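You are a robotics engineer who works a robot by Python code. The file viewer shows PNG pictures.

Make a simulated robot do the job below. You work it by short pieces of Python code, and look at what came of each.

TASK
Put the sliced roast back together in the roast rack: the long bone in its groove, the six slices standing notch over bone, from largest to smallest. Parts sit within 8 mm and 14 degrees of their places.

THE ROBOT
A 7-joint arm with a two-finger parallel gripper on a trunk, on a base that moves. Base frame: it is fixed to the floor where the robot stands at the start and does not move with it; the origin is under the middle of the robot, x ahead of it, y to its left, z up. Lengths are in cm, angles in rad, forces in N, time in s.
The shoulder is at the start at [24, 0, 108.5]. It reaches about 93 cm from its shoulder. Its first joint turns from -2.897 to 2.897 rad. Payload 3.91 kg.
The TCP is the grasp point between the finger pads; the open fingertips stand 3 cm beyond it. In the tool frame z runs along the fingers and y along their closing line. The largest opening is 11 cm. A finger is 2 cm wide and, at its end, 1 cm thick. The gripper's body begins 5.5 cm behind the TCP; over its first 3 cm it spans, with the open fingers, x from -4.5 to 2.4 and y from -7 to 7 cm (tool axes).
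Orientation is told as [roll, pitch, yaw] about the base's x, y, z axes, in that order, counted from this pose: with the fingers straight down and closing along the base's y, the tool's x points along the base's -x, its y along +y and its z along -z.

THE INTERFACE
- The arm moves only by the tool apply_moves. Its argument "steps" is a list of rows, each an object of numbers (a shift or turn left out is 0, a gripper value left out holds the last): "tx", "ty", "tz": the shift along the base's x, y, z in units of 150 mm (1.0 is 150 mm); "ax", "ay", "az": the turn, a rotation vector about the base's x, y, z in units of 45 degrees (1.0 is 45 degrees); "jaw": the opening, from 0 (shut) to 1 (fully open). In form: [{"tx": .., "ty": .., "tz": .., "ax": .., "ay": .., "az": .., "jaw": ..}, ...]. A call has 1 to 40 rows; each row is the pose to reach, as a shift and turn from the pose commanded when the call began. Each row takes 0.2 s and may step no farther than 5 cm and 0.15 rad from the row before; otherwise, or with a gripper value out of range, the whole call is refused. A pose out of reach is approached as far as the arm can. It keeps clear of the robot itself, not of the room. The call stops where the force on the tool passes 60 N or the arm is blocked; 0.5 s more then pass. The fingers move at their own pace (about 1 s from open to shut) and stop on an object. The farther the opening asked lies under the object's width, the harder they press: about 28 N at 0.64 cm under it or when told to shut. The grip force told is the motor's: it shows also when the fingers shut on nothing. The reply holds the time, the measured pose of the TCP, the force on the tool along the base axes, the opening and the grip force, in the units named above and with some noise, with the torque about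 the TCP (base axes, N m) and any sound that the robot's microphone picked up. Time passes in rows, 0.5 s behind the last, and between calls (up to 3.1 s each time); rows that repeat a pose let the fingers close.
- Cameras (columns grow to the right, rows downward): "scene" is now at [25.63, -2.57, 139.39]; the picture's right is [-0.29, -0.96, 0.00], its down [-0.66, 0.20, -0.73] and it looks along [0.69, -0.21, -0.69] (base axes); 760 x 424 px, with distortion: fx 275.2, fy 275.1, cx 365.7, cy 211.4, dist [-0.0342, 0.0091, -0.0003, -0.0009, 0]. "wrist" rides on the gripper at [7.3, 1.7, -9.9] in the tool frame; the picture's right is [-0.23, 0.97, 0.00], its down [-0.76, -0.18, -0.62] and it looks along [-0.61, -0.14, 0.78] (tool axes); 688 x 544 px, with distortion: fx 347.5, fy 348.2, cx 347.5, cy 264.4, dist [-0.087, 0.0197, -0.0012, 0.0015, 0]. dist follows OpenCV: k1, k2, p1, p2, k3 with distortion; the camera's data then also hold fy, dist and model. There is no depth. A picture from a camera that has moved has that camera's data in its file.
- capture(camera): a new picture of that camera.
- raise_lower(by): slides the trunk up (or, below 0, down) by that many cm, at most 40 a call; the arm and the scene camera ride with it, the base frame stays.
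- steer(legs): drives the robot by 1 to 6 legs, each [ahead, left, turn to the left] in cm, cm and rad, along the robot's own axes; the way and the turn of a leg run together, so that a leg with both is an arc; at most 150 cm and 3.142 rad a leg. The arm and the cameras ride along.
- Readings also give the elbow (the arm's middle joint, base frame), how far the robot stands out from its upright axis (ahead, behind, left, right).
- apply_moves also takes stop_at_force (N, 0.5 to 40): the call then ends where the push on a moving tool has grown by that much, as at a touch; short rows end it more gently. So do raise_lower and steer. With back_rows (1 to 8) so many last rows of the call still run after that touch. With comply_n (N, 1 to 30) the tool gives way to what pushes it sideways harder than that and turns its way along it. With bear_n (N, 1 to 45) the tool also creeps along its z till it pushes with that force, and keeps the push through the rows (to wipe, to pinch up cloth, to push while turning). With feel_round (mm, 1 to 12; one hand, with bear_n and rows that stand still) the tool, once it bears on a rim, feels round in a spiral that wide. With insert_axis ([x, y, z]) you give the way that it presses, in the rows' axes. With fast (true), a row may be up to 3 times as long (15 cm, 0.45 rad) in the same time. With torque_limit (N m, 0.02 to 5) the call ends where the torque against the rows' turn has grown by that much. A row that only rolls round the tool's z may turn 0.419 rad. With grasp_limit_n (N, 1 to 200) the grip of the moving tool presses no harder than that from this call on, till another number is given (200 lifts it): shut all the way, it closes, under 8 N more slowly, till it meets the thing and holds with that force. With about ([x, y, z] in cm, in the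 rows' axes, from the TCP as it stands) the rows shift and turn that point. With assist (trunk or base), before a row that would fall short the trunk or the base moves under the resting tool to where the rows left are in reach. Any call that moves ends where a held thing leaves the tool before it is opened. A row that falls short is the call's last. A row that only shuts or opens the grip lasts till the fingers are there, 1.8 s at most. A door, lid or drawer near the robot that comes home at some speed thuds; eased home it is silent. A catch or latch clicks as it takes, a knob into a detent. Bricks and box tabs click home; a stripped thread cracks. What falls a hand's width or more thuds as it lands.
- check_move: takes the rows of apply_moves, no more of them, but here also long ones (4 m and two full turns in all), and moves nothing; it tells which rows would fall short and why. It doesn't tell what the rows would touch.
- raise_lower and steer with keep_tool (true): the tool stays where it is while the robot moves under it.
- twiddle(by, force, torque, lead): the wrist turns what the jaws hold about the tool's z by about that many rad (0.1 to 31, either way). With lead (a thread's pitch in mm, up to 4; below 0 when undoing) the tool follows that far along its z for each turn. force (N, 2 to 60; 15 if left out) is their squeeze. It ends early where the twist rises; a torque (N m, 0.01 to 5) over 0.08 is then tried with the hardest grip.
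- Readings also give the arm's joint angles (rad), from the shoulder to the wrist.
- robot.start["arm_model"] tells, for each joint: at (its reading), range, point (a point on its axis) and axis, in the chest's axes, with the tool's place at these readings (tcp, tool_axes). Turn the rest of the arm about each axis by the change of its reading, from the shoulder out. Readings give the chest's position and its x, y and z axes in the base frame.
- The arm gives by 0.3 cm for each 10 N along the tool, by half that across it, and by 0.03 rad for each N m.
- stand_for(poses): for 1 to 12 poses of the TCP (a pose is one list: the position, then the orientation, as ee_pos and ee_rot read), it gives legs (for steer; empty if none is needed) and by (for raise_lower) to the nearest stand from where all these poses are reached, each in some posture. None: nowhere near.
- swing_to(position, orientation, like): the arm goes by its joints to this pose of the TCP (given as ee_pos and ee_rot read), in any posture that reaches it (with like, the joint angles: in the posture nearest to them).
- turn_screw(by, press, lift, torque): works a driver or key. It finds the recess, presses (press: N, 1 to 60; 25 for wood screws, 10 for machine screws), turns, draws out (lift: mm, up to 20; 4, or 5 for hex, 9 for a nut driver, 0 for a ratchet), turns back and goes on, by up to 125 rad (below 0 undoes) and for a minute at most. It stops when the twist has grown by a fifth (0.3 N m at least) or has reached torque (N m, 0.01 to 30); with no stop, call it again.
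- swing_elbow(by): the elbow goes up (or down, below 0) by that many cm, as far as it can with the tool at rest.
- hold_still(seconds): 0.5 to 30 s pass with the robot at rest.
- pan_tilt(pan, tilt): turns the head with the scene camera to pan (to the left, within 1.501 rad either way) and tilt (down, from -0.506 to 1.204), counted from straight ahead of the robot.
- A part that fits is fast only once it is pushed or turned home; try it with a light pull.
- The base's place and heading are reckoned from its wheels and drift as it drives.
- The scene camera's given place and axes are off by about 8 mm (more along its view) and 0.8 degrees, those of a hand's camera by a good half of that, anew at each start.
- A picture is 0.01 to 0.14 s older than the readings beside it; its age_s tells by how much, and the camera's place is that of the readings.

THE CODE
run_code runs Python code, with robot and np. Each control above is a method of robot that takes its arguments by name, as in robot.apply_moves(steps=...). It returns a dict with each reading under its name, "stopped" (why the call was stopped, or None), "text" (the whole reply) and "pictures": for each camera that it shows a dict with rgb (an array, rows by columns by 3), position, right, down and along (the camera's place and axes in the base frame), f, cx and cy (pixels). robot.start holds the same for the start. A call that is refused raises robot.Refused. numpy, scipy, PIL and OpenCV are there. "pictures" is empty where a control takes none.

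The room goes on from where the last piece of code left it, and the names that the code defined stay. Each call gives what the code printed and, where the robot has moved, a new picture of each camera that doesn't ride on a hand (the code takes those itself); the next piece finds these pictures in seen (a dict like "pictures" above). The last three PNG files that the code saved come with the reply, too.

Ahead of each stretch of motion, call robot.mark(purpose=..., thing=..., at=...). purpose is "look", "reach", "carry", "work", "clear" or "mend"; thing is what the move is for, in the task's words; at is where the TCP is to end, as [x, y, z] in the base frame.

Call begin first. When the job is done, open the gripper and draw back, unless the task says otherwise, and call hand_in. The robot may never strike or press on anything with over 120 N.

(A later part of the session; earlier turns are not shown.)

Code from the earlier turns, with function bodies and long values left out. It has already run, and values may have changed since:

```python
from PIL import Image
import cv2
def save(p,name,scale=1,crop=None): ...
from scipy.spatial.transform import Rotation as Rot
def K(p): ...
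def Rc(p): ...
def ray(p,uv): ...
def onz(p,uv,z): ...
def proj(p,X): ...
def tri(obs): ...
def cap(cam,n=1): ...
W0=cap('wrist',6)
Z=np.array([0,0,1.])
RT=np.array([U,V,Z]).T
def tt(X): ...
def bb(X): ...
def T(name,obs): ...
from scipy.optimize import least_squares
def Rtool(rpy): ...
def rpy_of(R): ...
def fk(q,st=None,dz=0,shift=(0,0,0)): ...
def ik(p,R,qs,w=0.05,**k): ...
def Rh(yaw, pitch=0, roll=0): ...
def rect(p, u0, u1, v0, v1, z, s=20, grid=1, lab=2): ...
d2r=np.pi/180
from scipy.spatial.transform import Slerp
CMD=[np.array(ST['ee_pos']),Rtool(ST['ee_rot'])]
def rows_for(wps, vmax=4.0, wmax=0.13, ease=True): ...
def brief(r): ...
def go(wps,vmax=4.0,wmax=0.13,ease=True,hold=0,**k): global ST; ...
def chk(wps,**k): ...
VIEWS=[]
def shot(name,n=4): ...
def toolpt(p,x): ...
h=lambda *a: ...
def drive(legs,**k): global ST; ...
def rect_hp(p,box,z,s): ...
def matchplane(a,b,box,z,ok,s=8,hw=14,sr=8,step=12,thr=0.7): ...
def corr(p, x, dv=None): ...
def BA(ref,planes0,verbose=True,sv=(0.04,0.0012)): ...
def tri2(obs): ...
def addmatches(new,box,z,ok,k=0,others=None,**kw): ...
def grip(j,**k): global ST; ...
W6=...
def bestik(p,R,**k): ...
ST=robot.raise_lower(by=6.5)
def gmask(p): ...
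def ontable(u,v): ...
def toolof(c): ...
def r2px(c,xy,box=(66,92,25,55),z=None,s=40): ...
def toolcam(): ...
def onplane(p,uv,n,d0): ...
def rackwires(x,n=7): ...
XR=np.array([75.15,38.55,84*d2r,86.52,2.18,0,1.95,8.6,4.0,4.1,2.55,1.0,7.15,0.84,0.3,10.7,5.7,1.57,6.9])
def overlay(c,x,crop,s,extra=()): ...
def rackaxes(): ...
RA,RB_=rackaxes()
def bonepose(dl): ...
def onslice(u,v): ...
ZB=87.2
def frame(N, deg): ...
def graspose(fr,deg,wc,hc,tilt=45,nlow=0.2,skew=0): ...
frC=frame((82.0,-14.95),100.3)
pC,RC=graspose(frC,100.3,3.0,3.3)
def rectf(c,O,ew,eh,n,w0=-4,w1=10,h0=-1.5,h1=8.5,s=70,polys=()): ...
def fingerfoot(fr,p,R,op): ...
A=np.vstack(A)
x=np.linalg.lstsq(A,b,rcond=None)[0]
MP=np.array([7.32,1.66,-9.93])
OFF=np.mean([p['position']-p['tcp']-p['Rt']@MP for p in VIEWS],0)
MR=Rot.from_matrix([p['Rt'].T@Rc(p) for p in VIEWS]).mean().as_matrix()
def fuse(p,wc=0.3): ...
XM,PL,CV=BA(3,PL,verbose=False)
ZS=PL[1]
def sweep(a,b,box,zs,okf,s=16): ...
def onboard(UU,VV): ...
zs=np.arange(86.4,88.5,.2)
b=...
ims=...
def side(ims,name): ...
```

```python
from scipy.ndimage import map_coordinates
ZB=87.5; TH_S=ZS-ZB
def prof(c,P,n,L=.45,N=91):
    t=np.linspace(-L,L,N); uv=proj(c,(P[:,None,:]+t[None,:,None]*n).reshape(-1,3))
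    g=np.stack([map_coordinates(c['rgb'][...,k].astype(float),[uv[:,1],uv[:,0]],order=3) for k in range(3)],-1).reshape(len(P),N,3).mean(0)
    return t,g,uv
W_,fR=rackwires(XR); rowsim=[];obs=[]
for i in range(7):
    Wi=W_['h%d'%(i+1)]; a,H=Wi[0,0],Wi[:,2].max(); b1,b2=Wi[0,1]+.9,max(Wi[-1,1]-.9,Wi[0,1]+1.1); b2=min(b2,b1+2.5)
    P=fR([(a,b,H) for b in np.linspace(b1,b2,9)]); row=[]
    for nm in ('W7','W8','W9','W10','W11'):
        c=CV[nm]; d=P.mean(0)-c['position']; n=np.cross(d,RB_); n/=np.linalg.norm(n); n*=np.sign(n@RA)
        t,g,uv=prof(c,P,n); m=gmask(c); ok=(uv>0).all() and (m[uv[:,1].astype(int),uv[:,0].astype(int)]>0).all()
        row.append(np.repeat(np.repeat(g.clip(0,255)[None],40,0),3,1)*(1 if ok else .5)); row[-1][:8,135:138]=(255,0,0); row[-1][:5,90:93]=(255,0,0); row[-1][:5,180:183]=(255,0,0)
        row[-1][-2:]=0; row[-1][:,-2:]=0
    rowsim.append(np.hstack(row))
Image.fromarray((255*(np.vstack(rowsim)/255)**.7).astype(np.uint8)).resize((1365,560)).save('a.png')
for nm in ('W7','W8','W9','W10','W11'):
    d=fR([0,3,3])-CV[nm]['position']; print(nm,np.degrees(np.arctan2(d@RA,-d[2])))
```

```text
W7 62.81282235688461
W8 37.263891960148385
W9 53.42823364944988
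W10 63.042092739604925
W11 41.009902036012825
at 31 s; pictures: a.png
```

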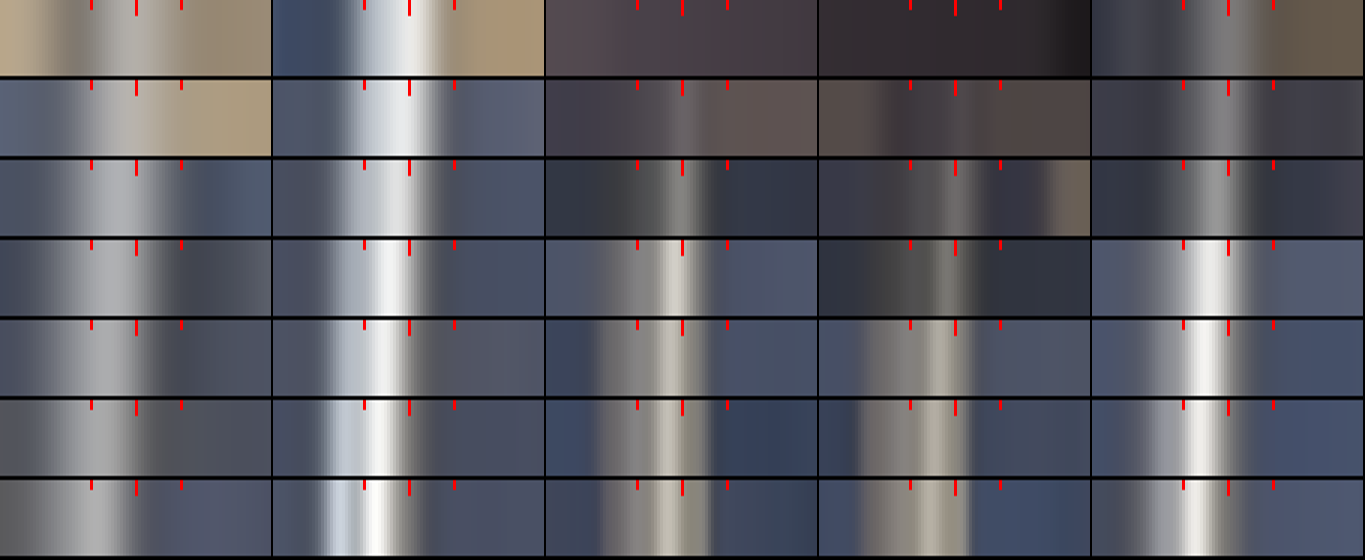

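```python
XR[[4,5,9,10]]=[2.195,-0.02,4.08,2.31]; fR=rackwires(XR)[1]
frC=frame((82.03,-15.12),101.4)
pC,RC=graspose(frC,101.4,3.05,3.35,nlow=0.18)
robot.mark(purpose='reach',thing='largest slice',at=pC.tolist())
go([(pC+2.2*Z,RC,10.2/11)],vmax=2.5)
W14=shot('W14',4);W14['stand']=3;fuse(W14)
c=corr(W14,XM)
rectf(c,*frC,TH_S,polys=fingerfoot(frC,np.array(ST['ee_pos']),Rtool(ST['ee_rot']),ST['opening'])).save('a.png')
```

```text
t 32.2 stop None tcp [84.06 -9.78 92.48] err [-0.01  0.04 -0.2 ] [ 0.21 -0.08 -0.21] F [ 0.2  -0.68  0.3 ] open 10.23 0.1 
  q [-1.03  1.42  1.72  2.2   1.6   0.77  0.27] elbow [ 64.62  36.51 108.94] chest z 115.0
  > joints allow a turn about the tool's z of: [2.618, -3.316]
at 32 s; pictures: scene, a.png
```

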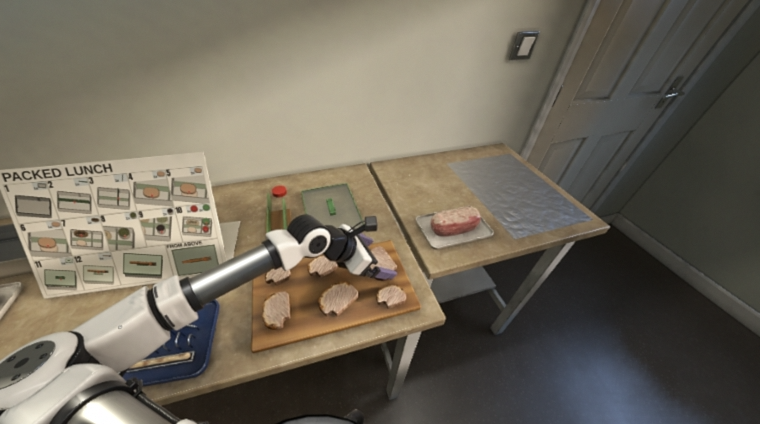

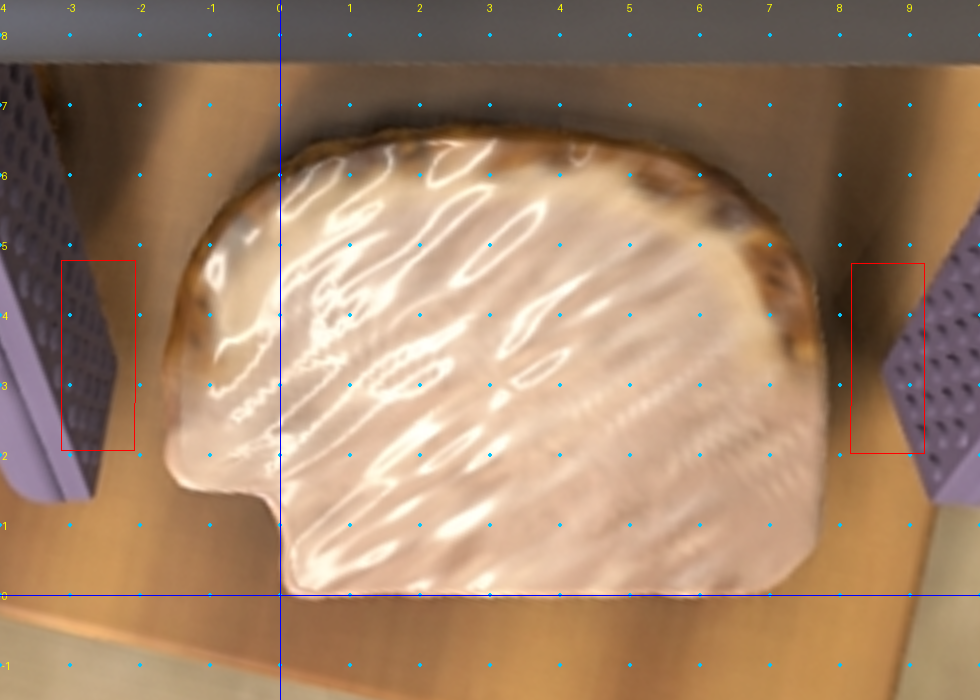

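```python
go([(pC+0.17*Z+0.03*frC[1],RC,10.2/11)],vmax=0.7,stop_at_force=4)
if not ST['stopped']:
    grip(8.6/11)
    W15=shot('W15',4);W15['stand']=3;fuse(W15)
    c=corr(W15,XM)
    rectf(c,*frC,TH_S,polys=fingerfoot(frC,np.array(ST['ee_pos']),Rtool(ST['ee_rot']),ST['opening'])).save('a.png'); save(W15,'w.png',1.5)
```

```text
t 33.5 stop None tcp [84.05 -9.67 90.43] err [-0.05  0.14 -0.22] [ 0.21 -0.08 -0.21] F [ 0.01 -0.98 -0.3 ] open 10.23 0.1 
  q [-1.03  1.39  1.77  2.18  1.63  0.75  0.29] elbow [ 64.42  36.02 107.79] chest z 115.0
  > joints allow a turn about the tool's z of: [2.618, -3.316]
t 34.3 stop None tcp [84.05 -9.67 90.43] err [-0.05  0.14 -0.22] [ 0.21 -0.08 -0.21] F [ 0.13 -0.27  0.3 ] open 9.69 28.4 
  q [-1.03  1.39  1.77  2.18  1.63  0.75  0.29] elbow [ 64.42  36.02 107.79] chest z 115.0
  > mean force: [-0.2, -0.1, 0.22]
  > joints allow a turn about the tool's z of: [2.618, -3.316]
at 34 s; pictures: scene, a.png, w.png
```

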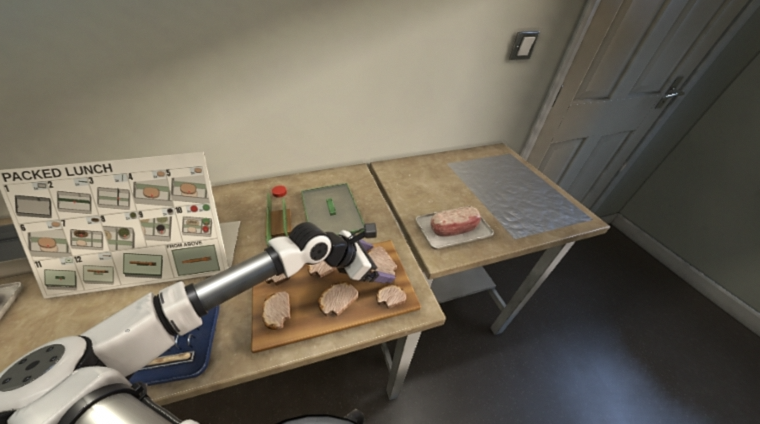

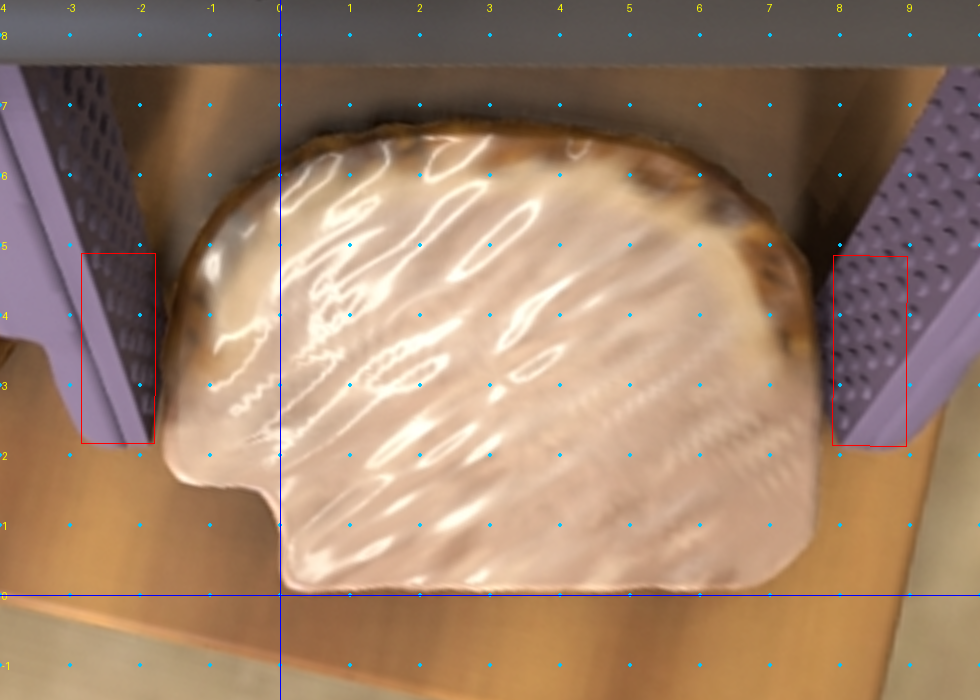

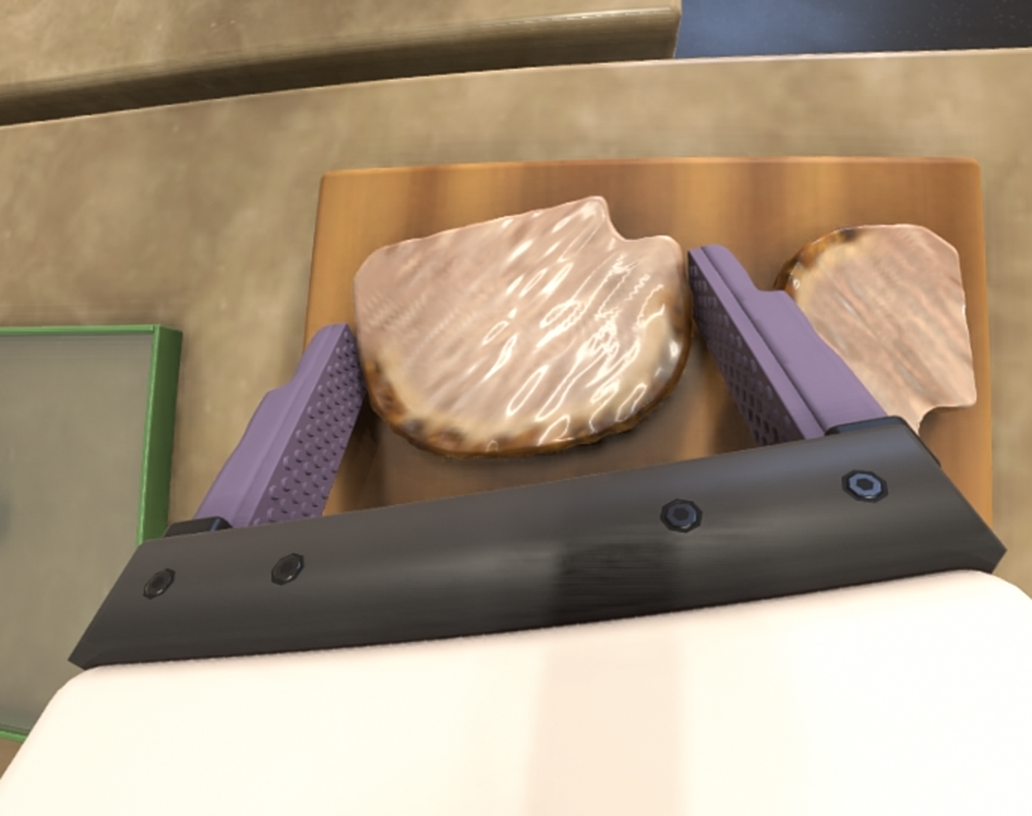

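```python
def intool(c,fr,dw=0,dh=0,rot=0):
    p,R=toolof(c); O,ew,eh=fr; Q=Rot.from_rotvec(rot*d2r*Z).as_matrix()
    return R.T@(O+dw*ew+dh*eh-p), R.T@np.array([Q@ew,Q@eh,Z]).T
def slot(i): return XR[5]+(2.5-i)*XR[4]
def placepose(SL,i,dl,bN=1.15,da=0):
    Ot,Mt=SL; R=np.array([RB_,Z,-RA]).T@Mt.T
    return fR([slot(i)+TH_S/2+da,bN,dl])-R@Ot,R
def inrack(SL,p,R):
    Ot,Mt=SL; M=np.array([RA,RB_,Z]); o=M@(p+R@Ot-fR([0,0,0])); o[0]-=TH_S/2
    return o,Rot.from_matrix(M@R@Mt@np.array([[0,1,0],[0,0,1],[-1,0,0.]])).as_rotvec()/d2r
SLC=intool(c,frC,0,0.07,0.5)
p,R=placepose(SLC,0,5.2); print(tt(p),inrack(SLC,p,R),slot(0))
def mid(Ra,Rb,t): return Slerp([0,1],Rot.from_matrix([Ra,Rb]))(t).as_matrix()
def carrypath(p,R,top=100):
    p0,R0=CMD; a=tt(p0); b=tt(p)
    w1=a+[0,0,3.0]; w2=a+(b-a)*.25; w2[2]=top-2; w3=a+(b-a)*.72; w3[2]=top+.5; w4=b+[0,-1.0,1.5]
    return [(bb(w1),R0),(bb(w2),mid(R0,R,.25)),(bb(w3),mid(R0,R,.8)),(bb(w4),R),(p,R)]
w=carrypath(p,R); chk(w,vmax=[2,4,4,3.5,1.5])
robot.mark(purpose='carry',thing='largest slice',at=placepose(SLC,0,0)[0].tolist())
go(w,vmax=[2,4,4,3.5,1.5])
W16=shot('W16',6);W16['stand']=3;fuse(W16); c=corr(W16,XM)
def slicelines(SL,c,L=7):
    p,R=toolof(c);Ot,Mt=SL; f=lambda P:p+(Ot+np.array(P)@Mt.T)@R.T
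    return [f([(0,1.3,TH_S),(0,0,TH_S),(L,0,TH_S)])]
overlay(c,XR,(150,0,550,330),3,slicelines(SLC,c)).save('a.png'); print(inrack(SLC,*toolof(c)))
```

```text
[79.74 41.41 96.51] (array([5.47, 1.15, 5.2 ]), array([-0.,  0.,  0.])) 5.4675
19 rows: every row is in reach
t 38.7 stop None tcp [79.7  41.54 96.35] err [-0.04  0.13 -0.16] [-0.13  0.06  0.06] F [-0.16 -0.62 -0.9 ] open 9.69 28.4 
  q [-1.51  1.89  1.87  2.16  2.13  1.58  0.95] elbow [ 48.72  42.2  125.25] chest z 115.06
  > joints allow a turn about the tool's z of: [0.524, -4.363]
(array([5.55, 1.12, 5.05]), array([-0.01,  0.16, -0.1 ]))
at 39 s; pictures: scene, a.png
```

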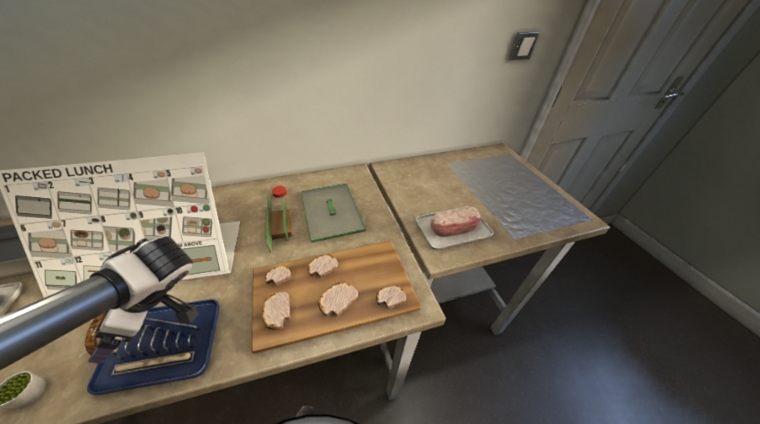

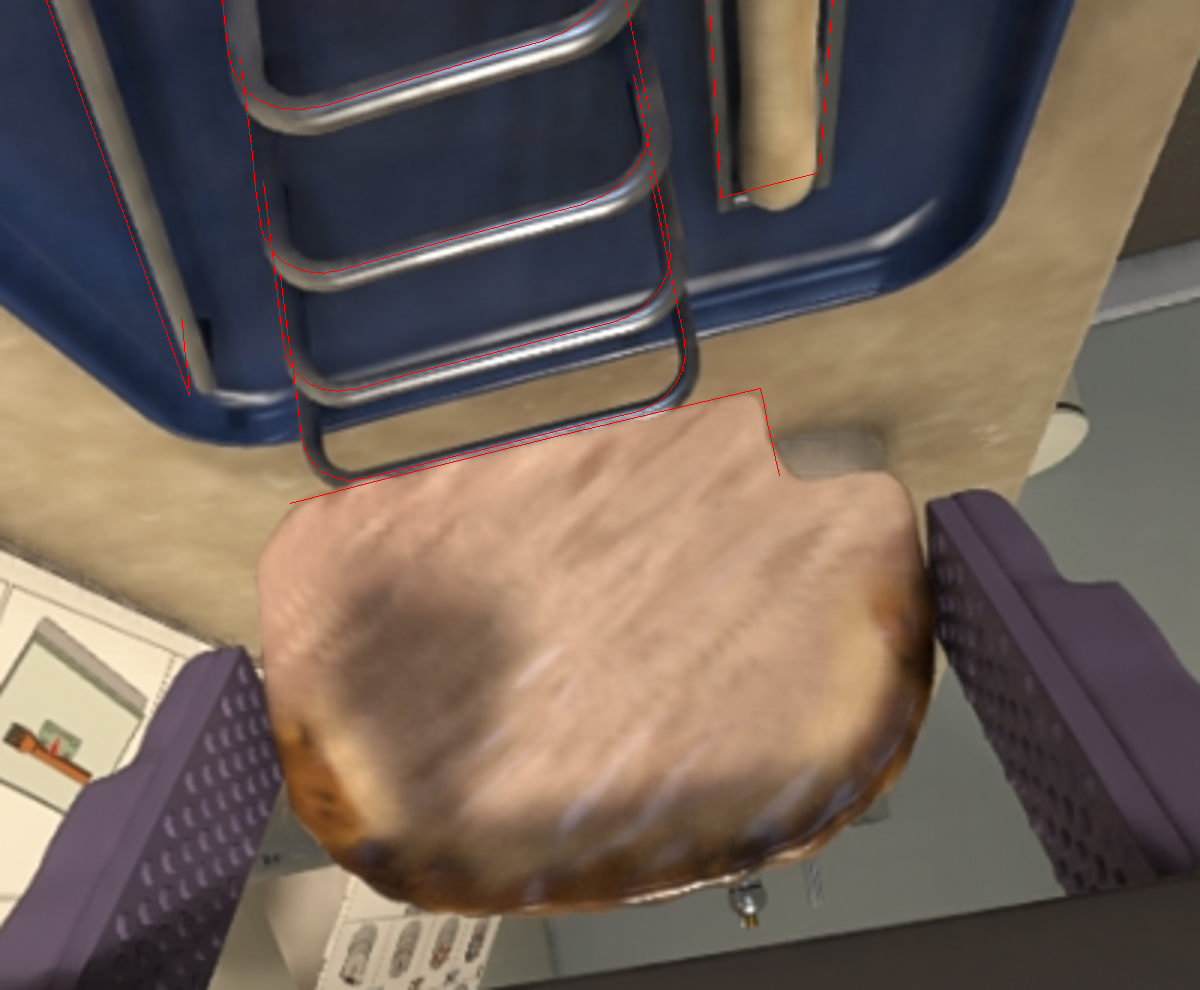

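```python
def wire_obs(c,x,occ=None):
    W,f=rackwires(x); m=gmask(c); out=[]
    if occ is not None: m=m&occ
    img=c['rgb'].astype(float); ratio=cv2.GaussianBlur(img[...,0]-0.6*img[...,2],(0,0),.4)
    for k,P in W.items():
        segs=range(len(P)-1)
        for j in segs:
            if k[0]=='h' and not 2<=j<=13: continue
            if k=='r' and j!=1: continue
            L=np.linalg.norm(P[j+1]-P[j]); n_=max(1,int(L/(0.6 if k[0]=='h' else 1.2)))
            if L<.1: continue
            for s in (np.arange(n_)+.5)/n_:
                X=f(P[j]+(P[j+1]-P[j])*s); tg=f(P[j+1])-f(P[j]); tg/=np.linalg.norm(tg); n=np.cross(X-c['position'],tg); n/=np.linalg.norm(n)
                t=np.linspace(-.55,.55,111); uv=proj(c,(X+t[None,:,None]*n+np.array([-.06,0,.06])[:,None,None]*tg).reshape(-1,3))
                if (uv<2).any() or (uv[:,0]>685).any() or (uv[:,1]>540).any() or (m[uv[:,1].astype(int),uv[:,0].astype(int)]==0).any(): continue
                g=map_coordinates(ratio,[uv[:,1],uv[:,0]],order=1).reshape(3,-1).mean(0)
                bl,br=g[:10].mean(),g[-10:].mean()
                if max(bl,br)>6: continue
                i0=30+g[30:81].argmax(); pk=g[i0]
                if pk<max(bl,br)+18: continue
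                lv=min(pk,max(bl,br)+30)
                il=i0
                while il>0 and g[il]>(bl+lv)/2: il-=1
                ir=i0
                while ir<110 and g[ir]>(br+lv)/2: ir+=1
                wd=t[ir]-t[il]
                if not((.3<wd<.5) if k!='g' else (.2<wd<.55)): continue
                uvc=proj(c,X+n*(t[ir]+t[il])/2); out.append((k,j,s,uvc,wd))
    return out
def rackfit(views,x0,free,sv=(0.04,0.0015),verbose=True,xm=False):
    obs=[wire_obs(c,x0) for c in views]; nf=len(free)
    def cams(y): return [corr(c,np.zeros(6),y[nf+6*i:nf+6*i+6]) for i,c in enumerate(views)]
    def f(y,parts=False):
        x=x0.copy();x[free]=y[:nf]; W,fw=rackwires(x); res=[]
        for c,o in zip(cams(y),obs):
            if not o: res.append(np.zeros(1)); continue
            P0=fw([W[k][j] for k,j,*_ in o]);P1=fw([W[k][j+1] for k,j,*_ in o]); d=ray(c,np.array([q[3] for q in o]))
            n=np.cross(d,P1-P0);n/=np.linalg.norm(n,axis=1,keepdims=True)
            res.append(((P0-c['position'])*n).sum(1)/np.array([.1 if q[0]=='g' else .05 for q in o]))
        res.append((y[nf:].reshape(-1,6)/np.repeat(sv,3)).ravel()); res.append((y[:nf]-x0[free])/.3)
        return res if parts else np.concatenate(res)
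    s=least_squares(f,np.r_[x0[free],np.zeros(6*len(views))],loss='soft_l1',x_scale='jac')
    x=x0.copy();x[free]=s.x[:nf]; sig=np.sqrt(np.diag(np.linalg.inv(s.jac.T@s.jac)))
    if verbose:
        print([len(o) for o in obs],[round(float(r_.std()),2) for r_ in f(s.x,True)]); print('d',(x-x0)[free],'\nsig',sig[:nf])
        for i,c in enumerate(views): print(c['name'],tt(s.x[nf+6*i:nf+6*i+3]),tt(s.x[nf+6*i+3:nf+6*i+6])/d2r)
    return x,cams(s.x)
W16['extra']=[(230,175),(235,160),(405,122),(465,150),(475,260),(230,330)]
c16=corr(W16,XM)
RV=[CV['W8'],CV['W9'],CV['W10'],CV['W11'],c16]
free=[0,1,2,4,7,8,9,10,11,12,13,14,15,16,17,6]
XR2,cs=rackfit(RV,XR,free); XR2,cs=rackfit(RV,XR2,free); print(XR2,XR2[2]/d2r)
side([overlay(cs[4],XR2,(150,0,450,200),3),overlay(cs[2],XR2,(130,0,400,300),3)],'a.png')
```

```text
[51, 54, 32, 63, 19] [0.18, 0.19, 0.19, 0.18, 0.59, 0.39, 0.25]
d [-0.01  0.08 -0.    0.   -0.09 -0.03  0.   -0.09 -0.19  0.   -0.02 -0.02 -0.22 -0.   -0.12 -0.01] 
sig [0.06 0.06 0.01 0.01 0.1  0.07 0.07 0.07 0.07 0.3  0.09 0.29 0.09 0.07 0.06 0.07]
W8 [-0.02  0.03  0.01] [ 0.05  0.03 -0.  ]
W9 [-0.01 -0.02  0.  ] [ 0.01 -0.    0.  ]
W10 [-0.    0.   -0.01] [-0.01  0.01  0.01]
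W11 [0.   0.02 0.01] [ 0.03 -0.01  0.02]
W16 [ 0.04 -0.05 -0.01] [-0.03 -0.02 -0.02]
[54, 65, 33, 63, 26] [0.17, 0.28, 0.18, 0.24, 0.3, 0.42, 0.04]
d [ 0.    0.01 -0.   -0.    0.03 -0.02  0.    0.01  0.   -0.    0.01  0.   -0.02  0.02 -0.01  0.  ] 
sig [0.12 0.06 0.01 0.01 0.13 0.12 0.06 0.07 0.06 0.3  0.13 0.3  0.13 0.12 0.06 0.12]
W8 [-0.01  0.03  0.01] [ 0.04  0.03 -0.01]
W9 [-0.02 -0.02  0.  ] [ 0.01 -0.01  0.01]
W10 [-0.01  0.   -0.01] [-0.01  0.02  0.02]
W11 [0.01 0.02 0.01] [ 0.03 -0.01  0.01]
W16 [ 0.04 -0.05 -0.01] [-0.04 -0.02 -0.04]
[75.14 38.64  1.46 86.52  2.2  -0.02  1.94  8.44  3.96  4.09  2.23  0.82  7.2   0.83  0.28 10.36  5.72  1.43  6.9 ] 83.73756324738312
at 39 s; pictures: a.png
```

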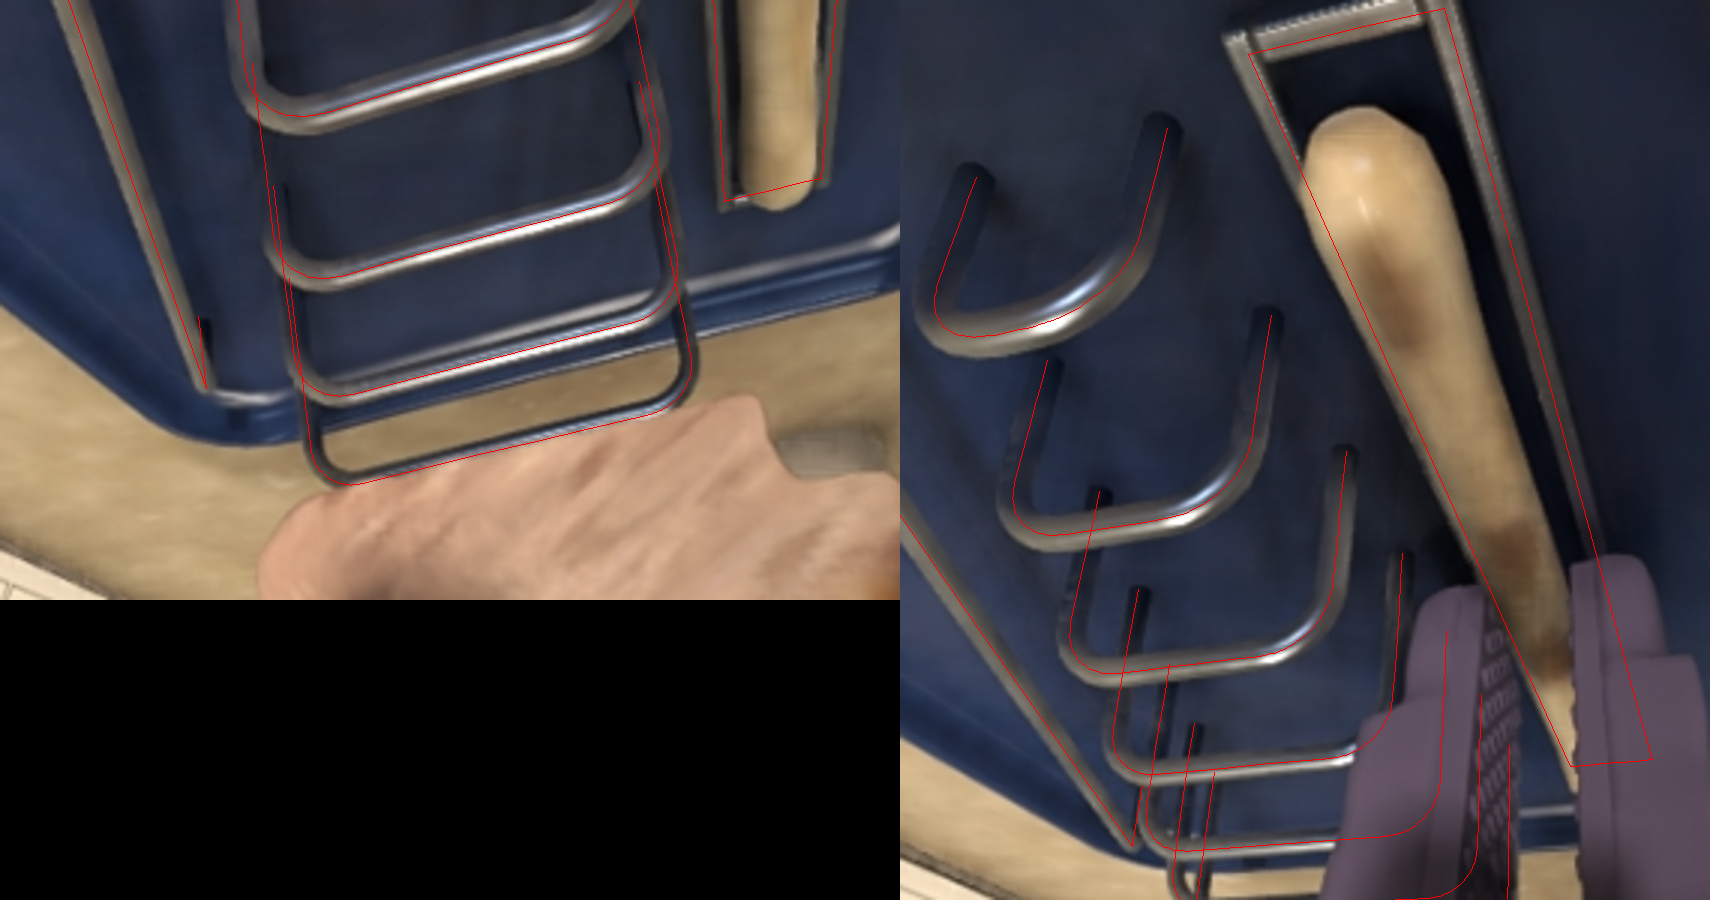

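```python
XR=XR2; RA,RB_=rackaxes(); fR=rackwires(XR)[1]
pn,Rn=toolof(cs[4]); print(inrack(SLC,pn,Rn),slot(0))
def relgoal(SL,i,dl,pn,Rn,**k):
    p,R=placepose(SL,i,dl,**k); return CMD[0]+p-pn, R@Rn.T@CMD[1]
g1=relgoal(SLC,0,4.6,pn,Rn); g2=relgoal(SLC,0,-0.12,pn,Rn)
go([g1,g2],vmax=[.4,.7],stop_at_force=4)
print(inrack(SLC,np.array(ST['ee_pos']),Rtool(ST['ee_rot'])),ST['moment'])
W17=shot('W17',4);W17['stand']=3;fuse(W17); c=corr(W17,XM)
overlay(c,XR,(150,0,550,330),3,slicelines(SLC,c)).save('a.png')
```

```text
(array([5.42, 1.16, 5.03]), array([ 0.02,  0.19, -0.33])) 5.469234602781674
t 41.7 stop stopped in row 9: the force on the tool changed by as much as was asked; the commanded pose now lies on the row's line, as far along as the tool got tcp [79.8  41.6  91.48] err [0.08 0.18 0.13] [ 0.05 -0.22 -0.14] F [ 1.8  -1.04 -0.6 ] open 9.69 28.3 
  q [-1.47  1.82  1.99  2.14  2.24  1.56  0.9 ] elbow [ 50.15  42.71 122.58] chest z 115.06
  > joints allow a turn about the tool's z of: [1.222, -4.538]
  > stopped in row 9: the force on the tool changed by as much as was asked; the commanded pose now lies on the row's line, as far along as the tool got
(array([5.64, 1.22, 0.17]), array([ 0.2 , -0.26,  0.2 ])) [-0.06, -0.02, 0.04]
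at 42 s; pictures: scene, a.png
```

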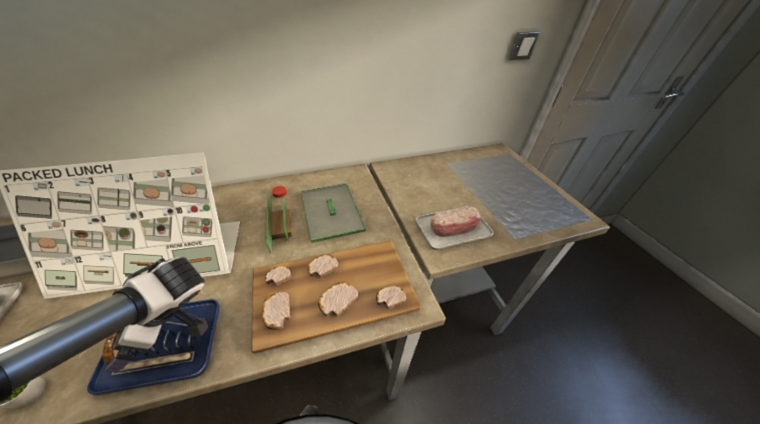

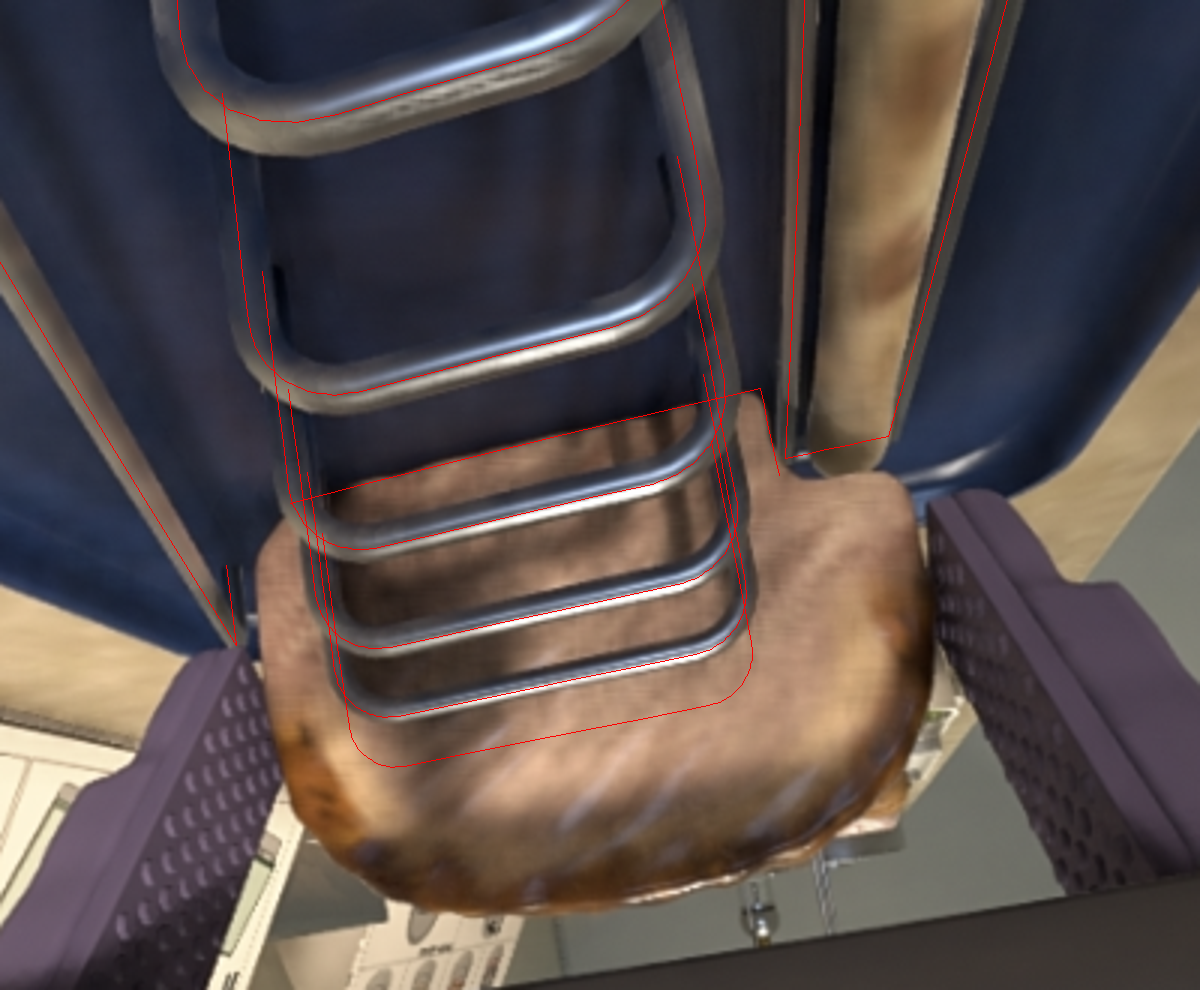

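```python
def release(name,op,op2=None):
    p0,R0=CMD[0].copy(),CMD[1].copy(); pe=p0-5*R0[:,2]+2.5*Z
    robot.mark(purpose='clear',thing=name,at=pe.tolist())
    grip(op/11)
    go([(p0-2.2*R0[:,2]+.3*Z,R0,op/11),(pe,R0,(op2 or op)/11)],vmax=[1.5,2.5])
release('largest slice',10.4)
W18=shot('W18',4);W18['stand']=3;fuse(W18); c=corr(W18,XM)
overlay(c,XR,(150,0,550,330),3).save('a.png')
FR=dict(E=((74.25,1.8),28.5),B=((84.9,3.65),18),F=((72.7,-9.25),4),D=((76.2,12.1),86),A=((85.7,14.2),17))
ims=[rectf(CV[v],*frame(*FR[k]),TH_S,-3,8.5,-1.5,7.5,45) for k,v in [('E','W12'),('B','W12'),('F','W12'),('D','W2'),('A','W2'),('A','W1')]]
side(ims[:3],'b.png');side(ims[3:],'c.png')
```

```text
t 42.4 stop None tcp [79.79 41.61 91.48] err [-0.01  0.    0.  ] [-0.04  0.13  0.01] F [ 0.02  0.45 -1.1 ] open 10.38 0.1 
  q [-1.46  1.82  1.99  2.14  2.24  1.56  0.9 ] elbow [ 50.21  42.38 122.67] chest z 115.07
  > mean force: [-0.04, -0.25, 0.12]
  > joints allow a turn about the tool's z of: [1.222, -4.538]
t 43.9 stop None tcp [79.36 37.97 97.48] err [-0.07 -0.09 -0.01] [-0.04  0.13  0.01] F [-0.86 -0.28  0.7 ] open 10.38 0.1 
  q [-1.47  1.92  1.85  2.23  2.09  1.64  0.88] elbow [ 50.35  41.68 126.21] chest z 115.06
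  > joints allow a turn about the tool's z of: [0.524, -4.189]
at 44 s; pictures: scene, a.png, b.png, c.png
```

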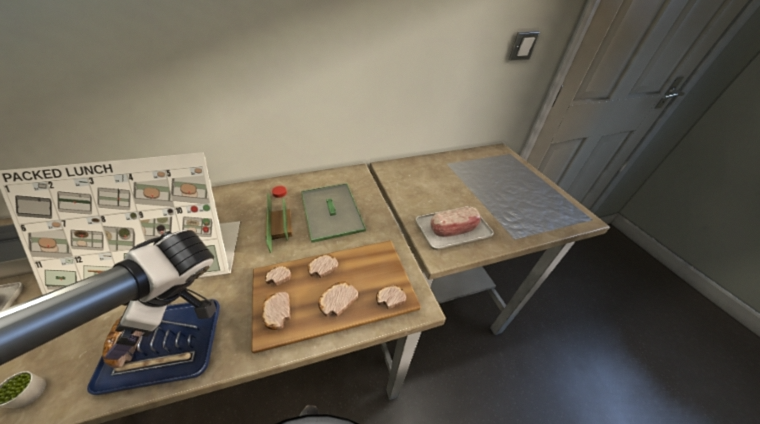

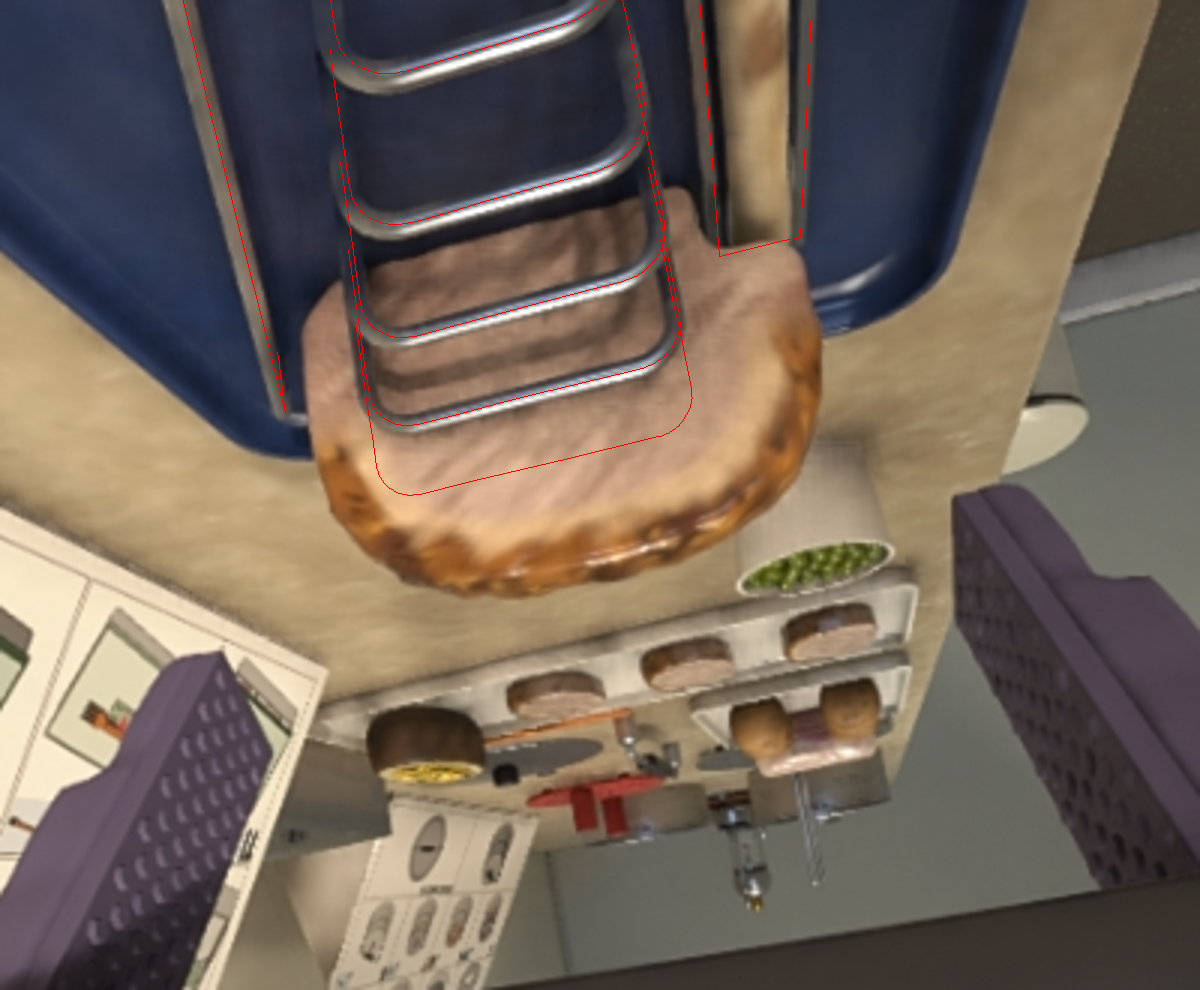

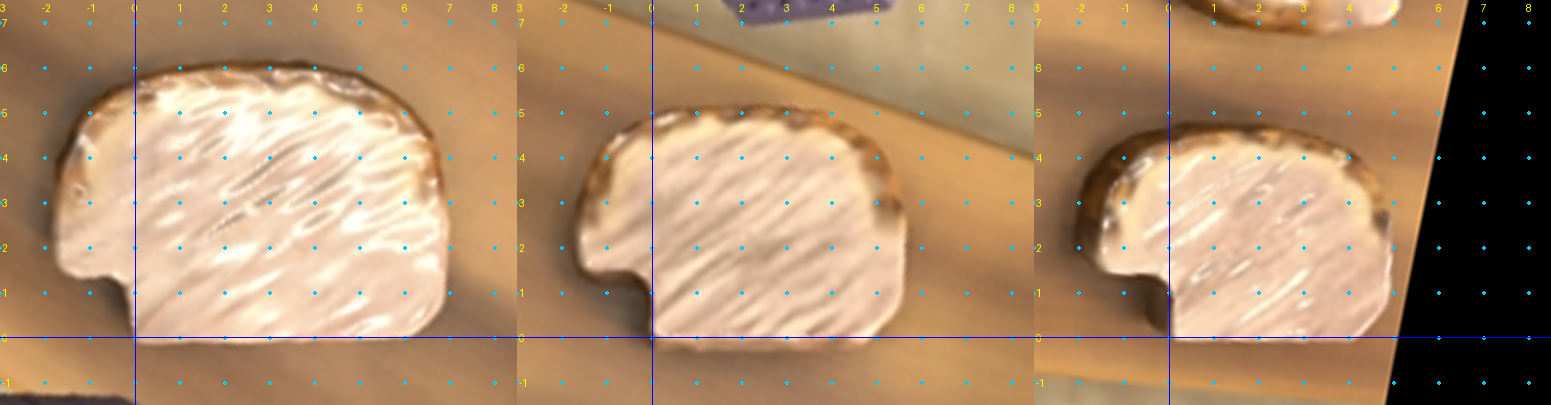

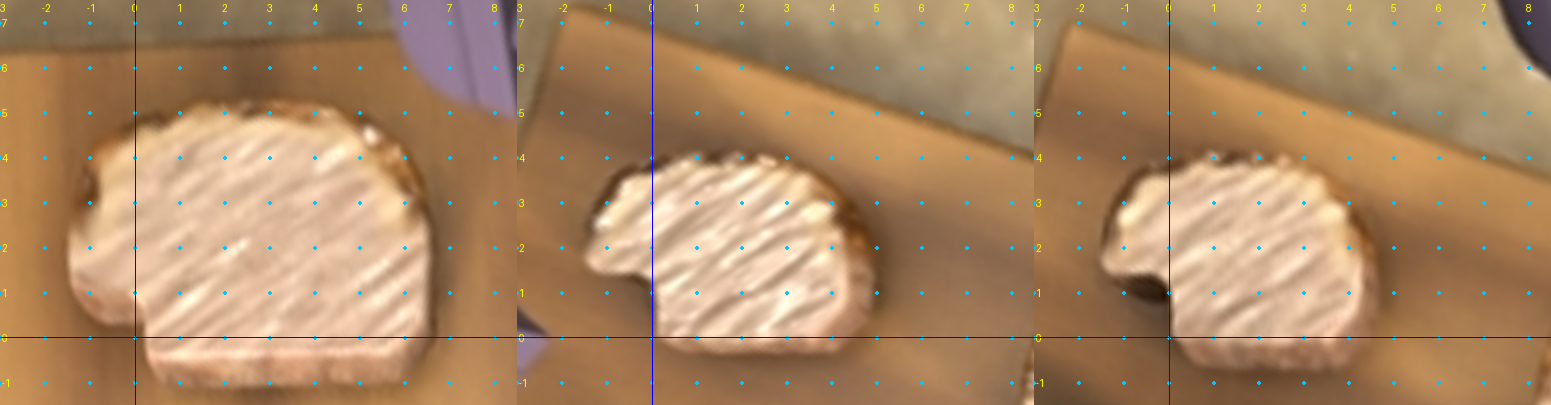

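```python
def shiftframe(k,dw,dh,rot):
    N,deg=FR[k]; O,ew,eh=frame(N,deg); FR[k]=(tuple(tt(O+dw*ew+dh*eh)[:2]),deg+rot)
shiftframe('E',-.08,-.1,.7); shiftframe('B',0.03,0.03,0); shiftframe('F',.1,-.05,0); shiftframe('D',.2,-.45,0); shiftframe('A',.06,0.02,0)
WID=dict(E=(-1.72,7.03),D=(-1.68,6.35),B=(-1.68,5.62),F=(-1.66,4.88),A=(-1.55,4.27))
def plan(k,hc,tilt=45,skew=0,nlow=.18,dwc=0):
    fr=frame(*FR[k]); p,R=graspose(fr,FR[k][1],sum(WID[k])/2+dwc,hc,tilt,nlow,skew); return fr,p,R
def reachpath(p,R,op,top=99.5,hov=3.0):
    p0,R0=CMD; a=tt(p0); b=tt(p)+[0,0,hov]
    w2=a+(b-a)*.3; w2[2]=top; w3=a+(b-a)*.85; w3[2]=top-1.5
    return [(bb(w2),mid(R0,R,.3),op/11),(bb(w3),mid(R0,R,.88),op/11),(bb(b),R,op/11)]
def armpts(w):
    q=np.array(ST['joint angles'])
    for x in w:
        q,e=ik(x[0],x[1],q); P=tt(fk(q)[2]); print(q,round(e,2),'elbow',P[3],'wrist',P[5])
fr,pg,Rg=plan('E',3.2)
w=reachpath(pg,Rg,9.9); armpts(w); chk(w,vmax=[4,4,2.5])
```

```text
[-1.42  1.84  1.6   2.2   1.62  1.67  1.21] 0.0 elbow [ 51.9   41.69 124.48] wrist [ 80.05  19.74 118.59]
[-1.06  1.48  1.51  1.93  1.03  1.77  1.57] 0.0 elbow [ 63.67  37.52 111.91] wrist [ 89.88  12.74 114.77]
[-0.95  1.34  1.58  1.83  1.01  1.74  1.66] 0.0 elbow [ 66.45  34.31 106.78] wrist [ 92.12   8.84 107.98]
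16 rows: every row is in reach
at 44 s; pictures: scene
```

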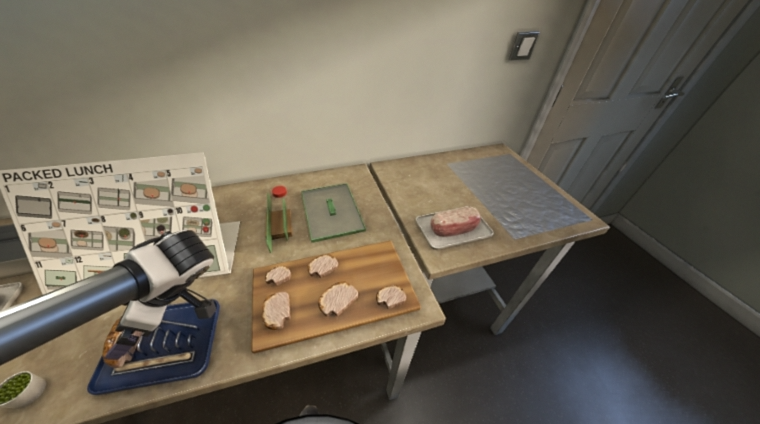

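```python
def look(name,fr,**k):
    p=shot(name,4);p['stand']=3;fuse(p); c=corr(p,XM)
    rectf(c,*fr,TH_S,polys=fingerfoot(fr,*toolof(c),ST['opening']),**k).save('a.png'); return c
def ok(w,**k):
    t=robot.check_move(steps=rows_for(w,**k)[0])['text']
    if 'every row is in reach' not in t: print(t); return False
    return True
if ok(w,vmax=[4,4,2.5]):
    robot.mark(purpose='reach',thing='second largest slice',at=pg.tolist())
    go(w,vmax=[4,4,2.5]); c=look('E1',fr)
```

```text
t 47.5 stop None tcp [79.29  1.55 93.46] err [-0.18 -0.22 -0.02] [ 0.05 -0.   -0.13] F [-0.54 -0.03  0.3 ] open 9.97 0.0 
  q [-0.95  1.39  1.62  1.84  0.98  1.69  1.69] elbow [ 66.6   34.82 108.55] chest z 115.09
  > joints allow a turn about the tool's z of: [1.396, -5.236]
at 47 s; pictures: scene, a.png
```

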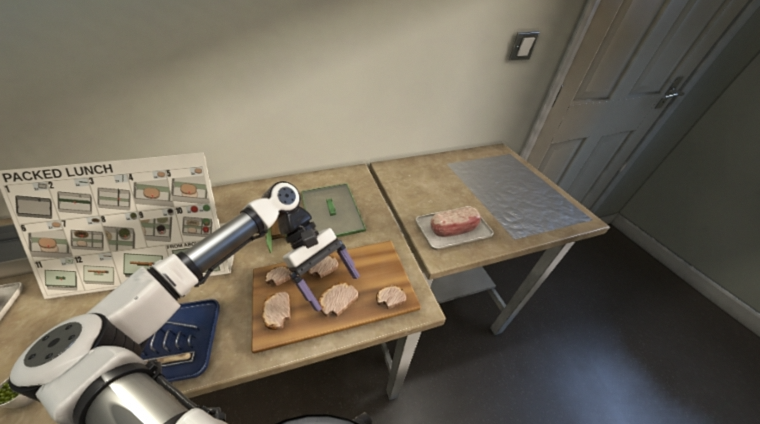

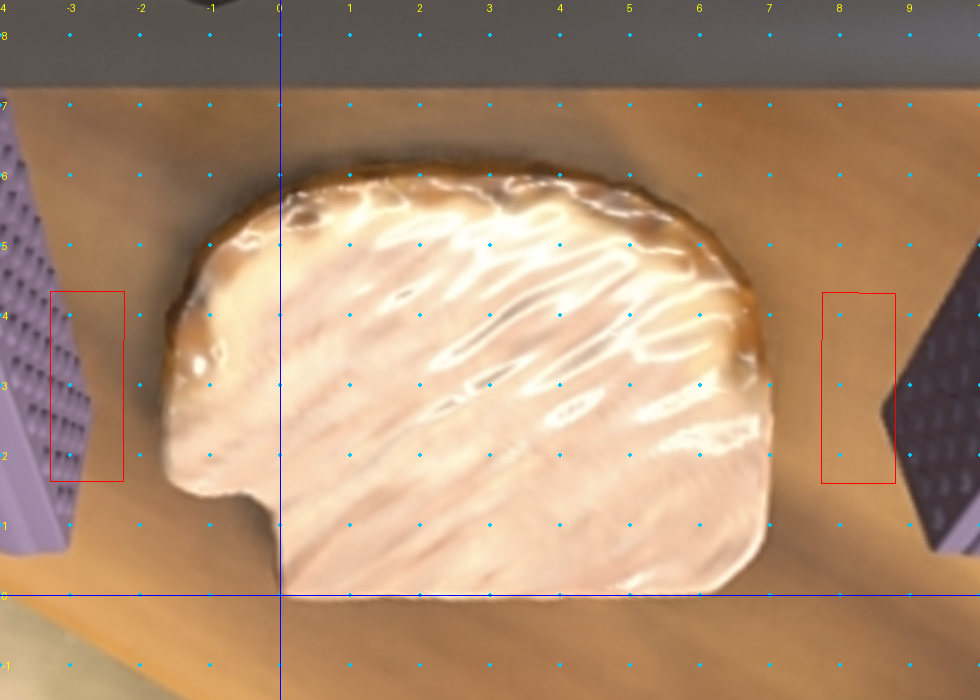

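```python
def descend(name,fr,pg,Rg,c,width):
    pn,Rn=toolof(c)
    go([(CMD[0]+pg-pn,CMD[1])],vmax=0.8,stop_at_force=4)
    if ST['stopped']: return None
    grip((width-0.9)/11)
    c=look(name,fr); print('low corner over board',(toolof(c)[0]+toolof(c)[1]@[-.96,0,3])[2]-ZB); return c
c=descend('E2',fr,pg,Rg,c,8.75)
```

```text
t 49.1 stop None tcp [79.49  1.81 90.61] err [-0.13 -0.16  0.11] [ 0.08  0.02 -0.17] F [-0.13  0.05 -0.6 ] open 9.97 0.1 
  q [-0.95  1.35  1.66  1.81  1.03  1.68  1.72] elbow [ 66.66  34.49 106.74] chest z 115.09
  > joints allow a turn about the tool's z of: [1.396, -5.411]
t 49.6 stop None tcp [79.49  1.81 90.61] err [-0.13 -0.16  0.11] [ 0.15  0.06 -0.26] F [-0.64 -0.52  0.5 ] open 8.91 28.2 
  q [-0.95  1.35  1.66  1.81  1.03  1.68  1.72] elbow [ 66.52  34.39 107.02] chest z 115.09
  > mean force: [0.09, -0.07, 0.1]
  > joints allow a turn about the tool's z of: [1.396, -5.411]
low corner over board 0.27953068020249816
at 50 s; pictures: scene, a.png
```

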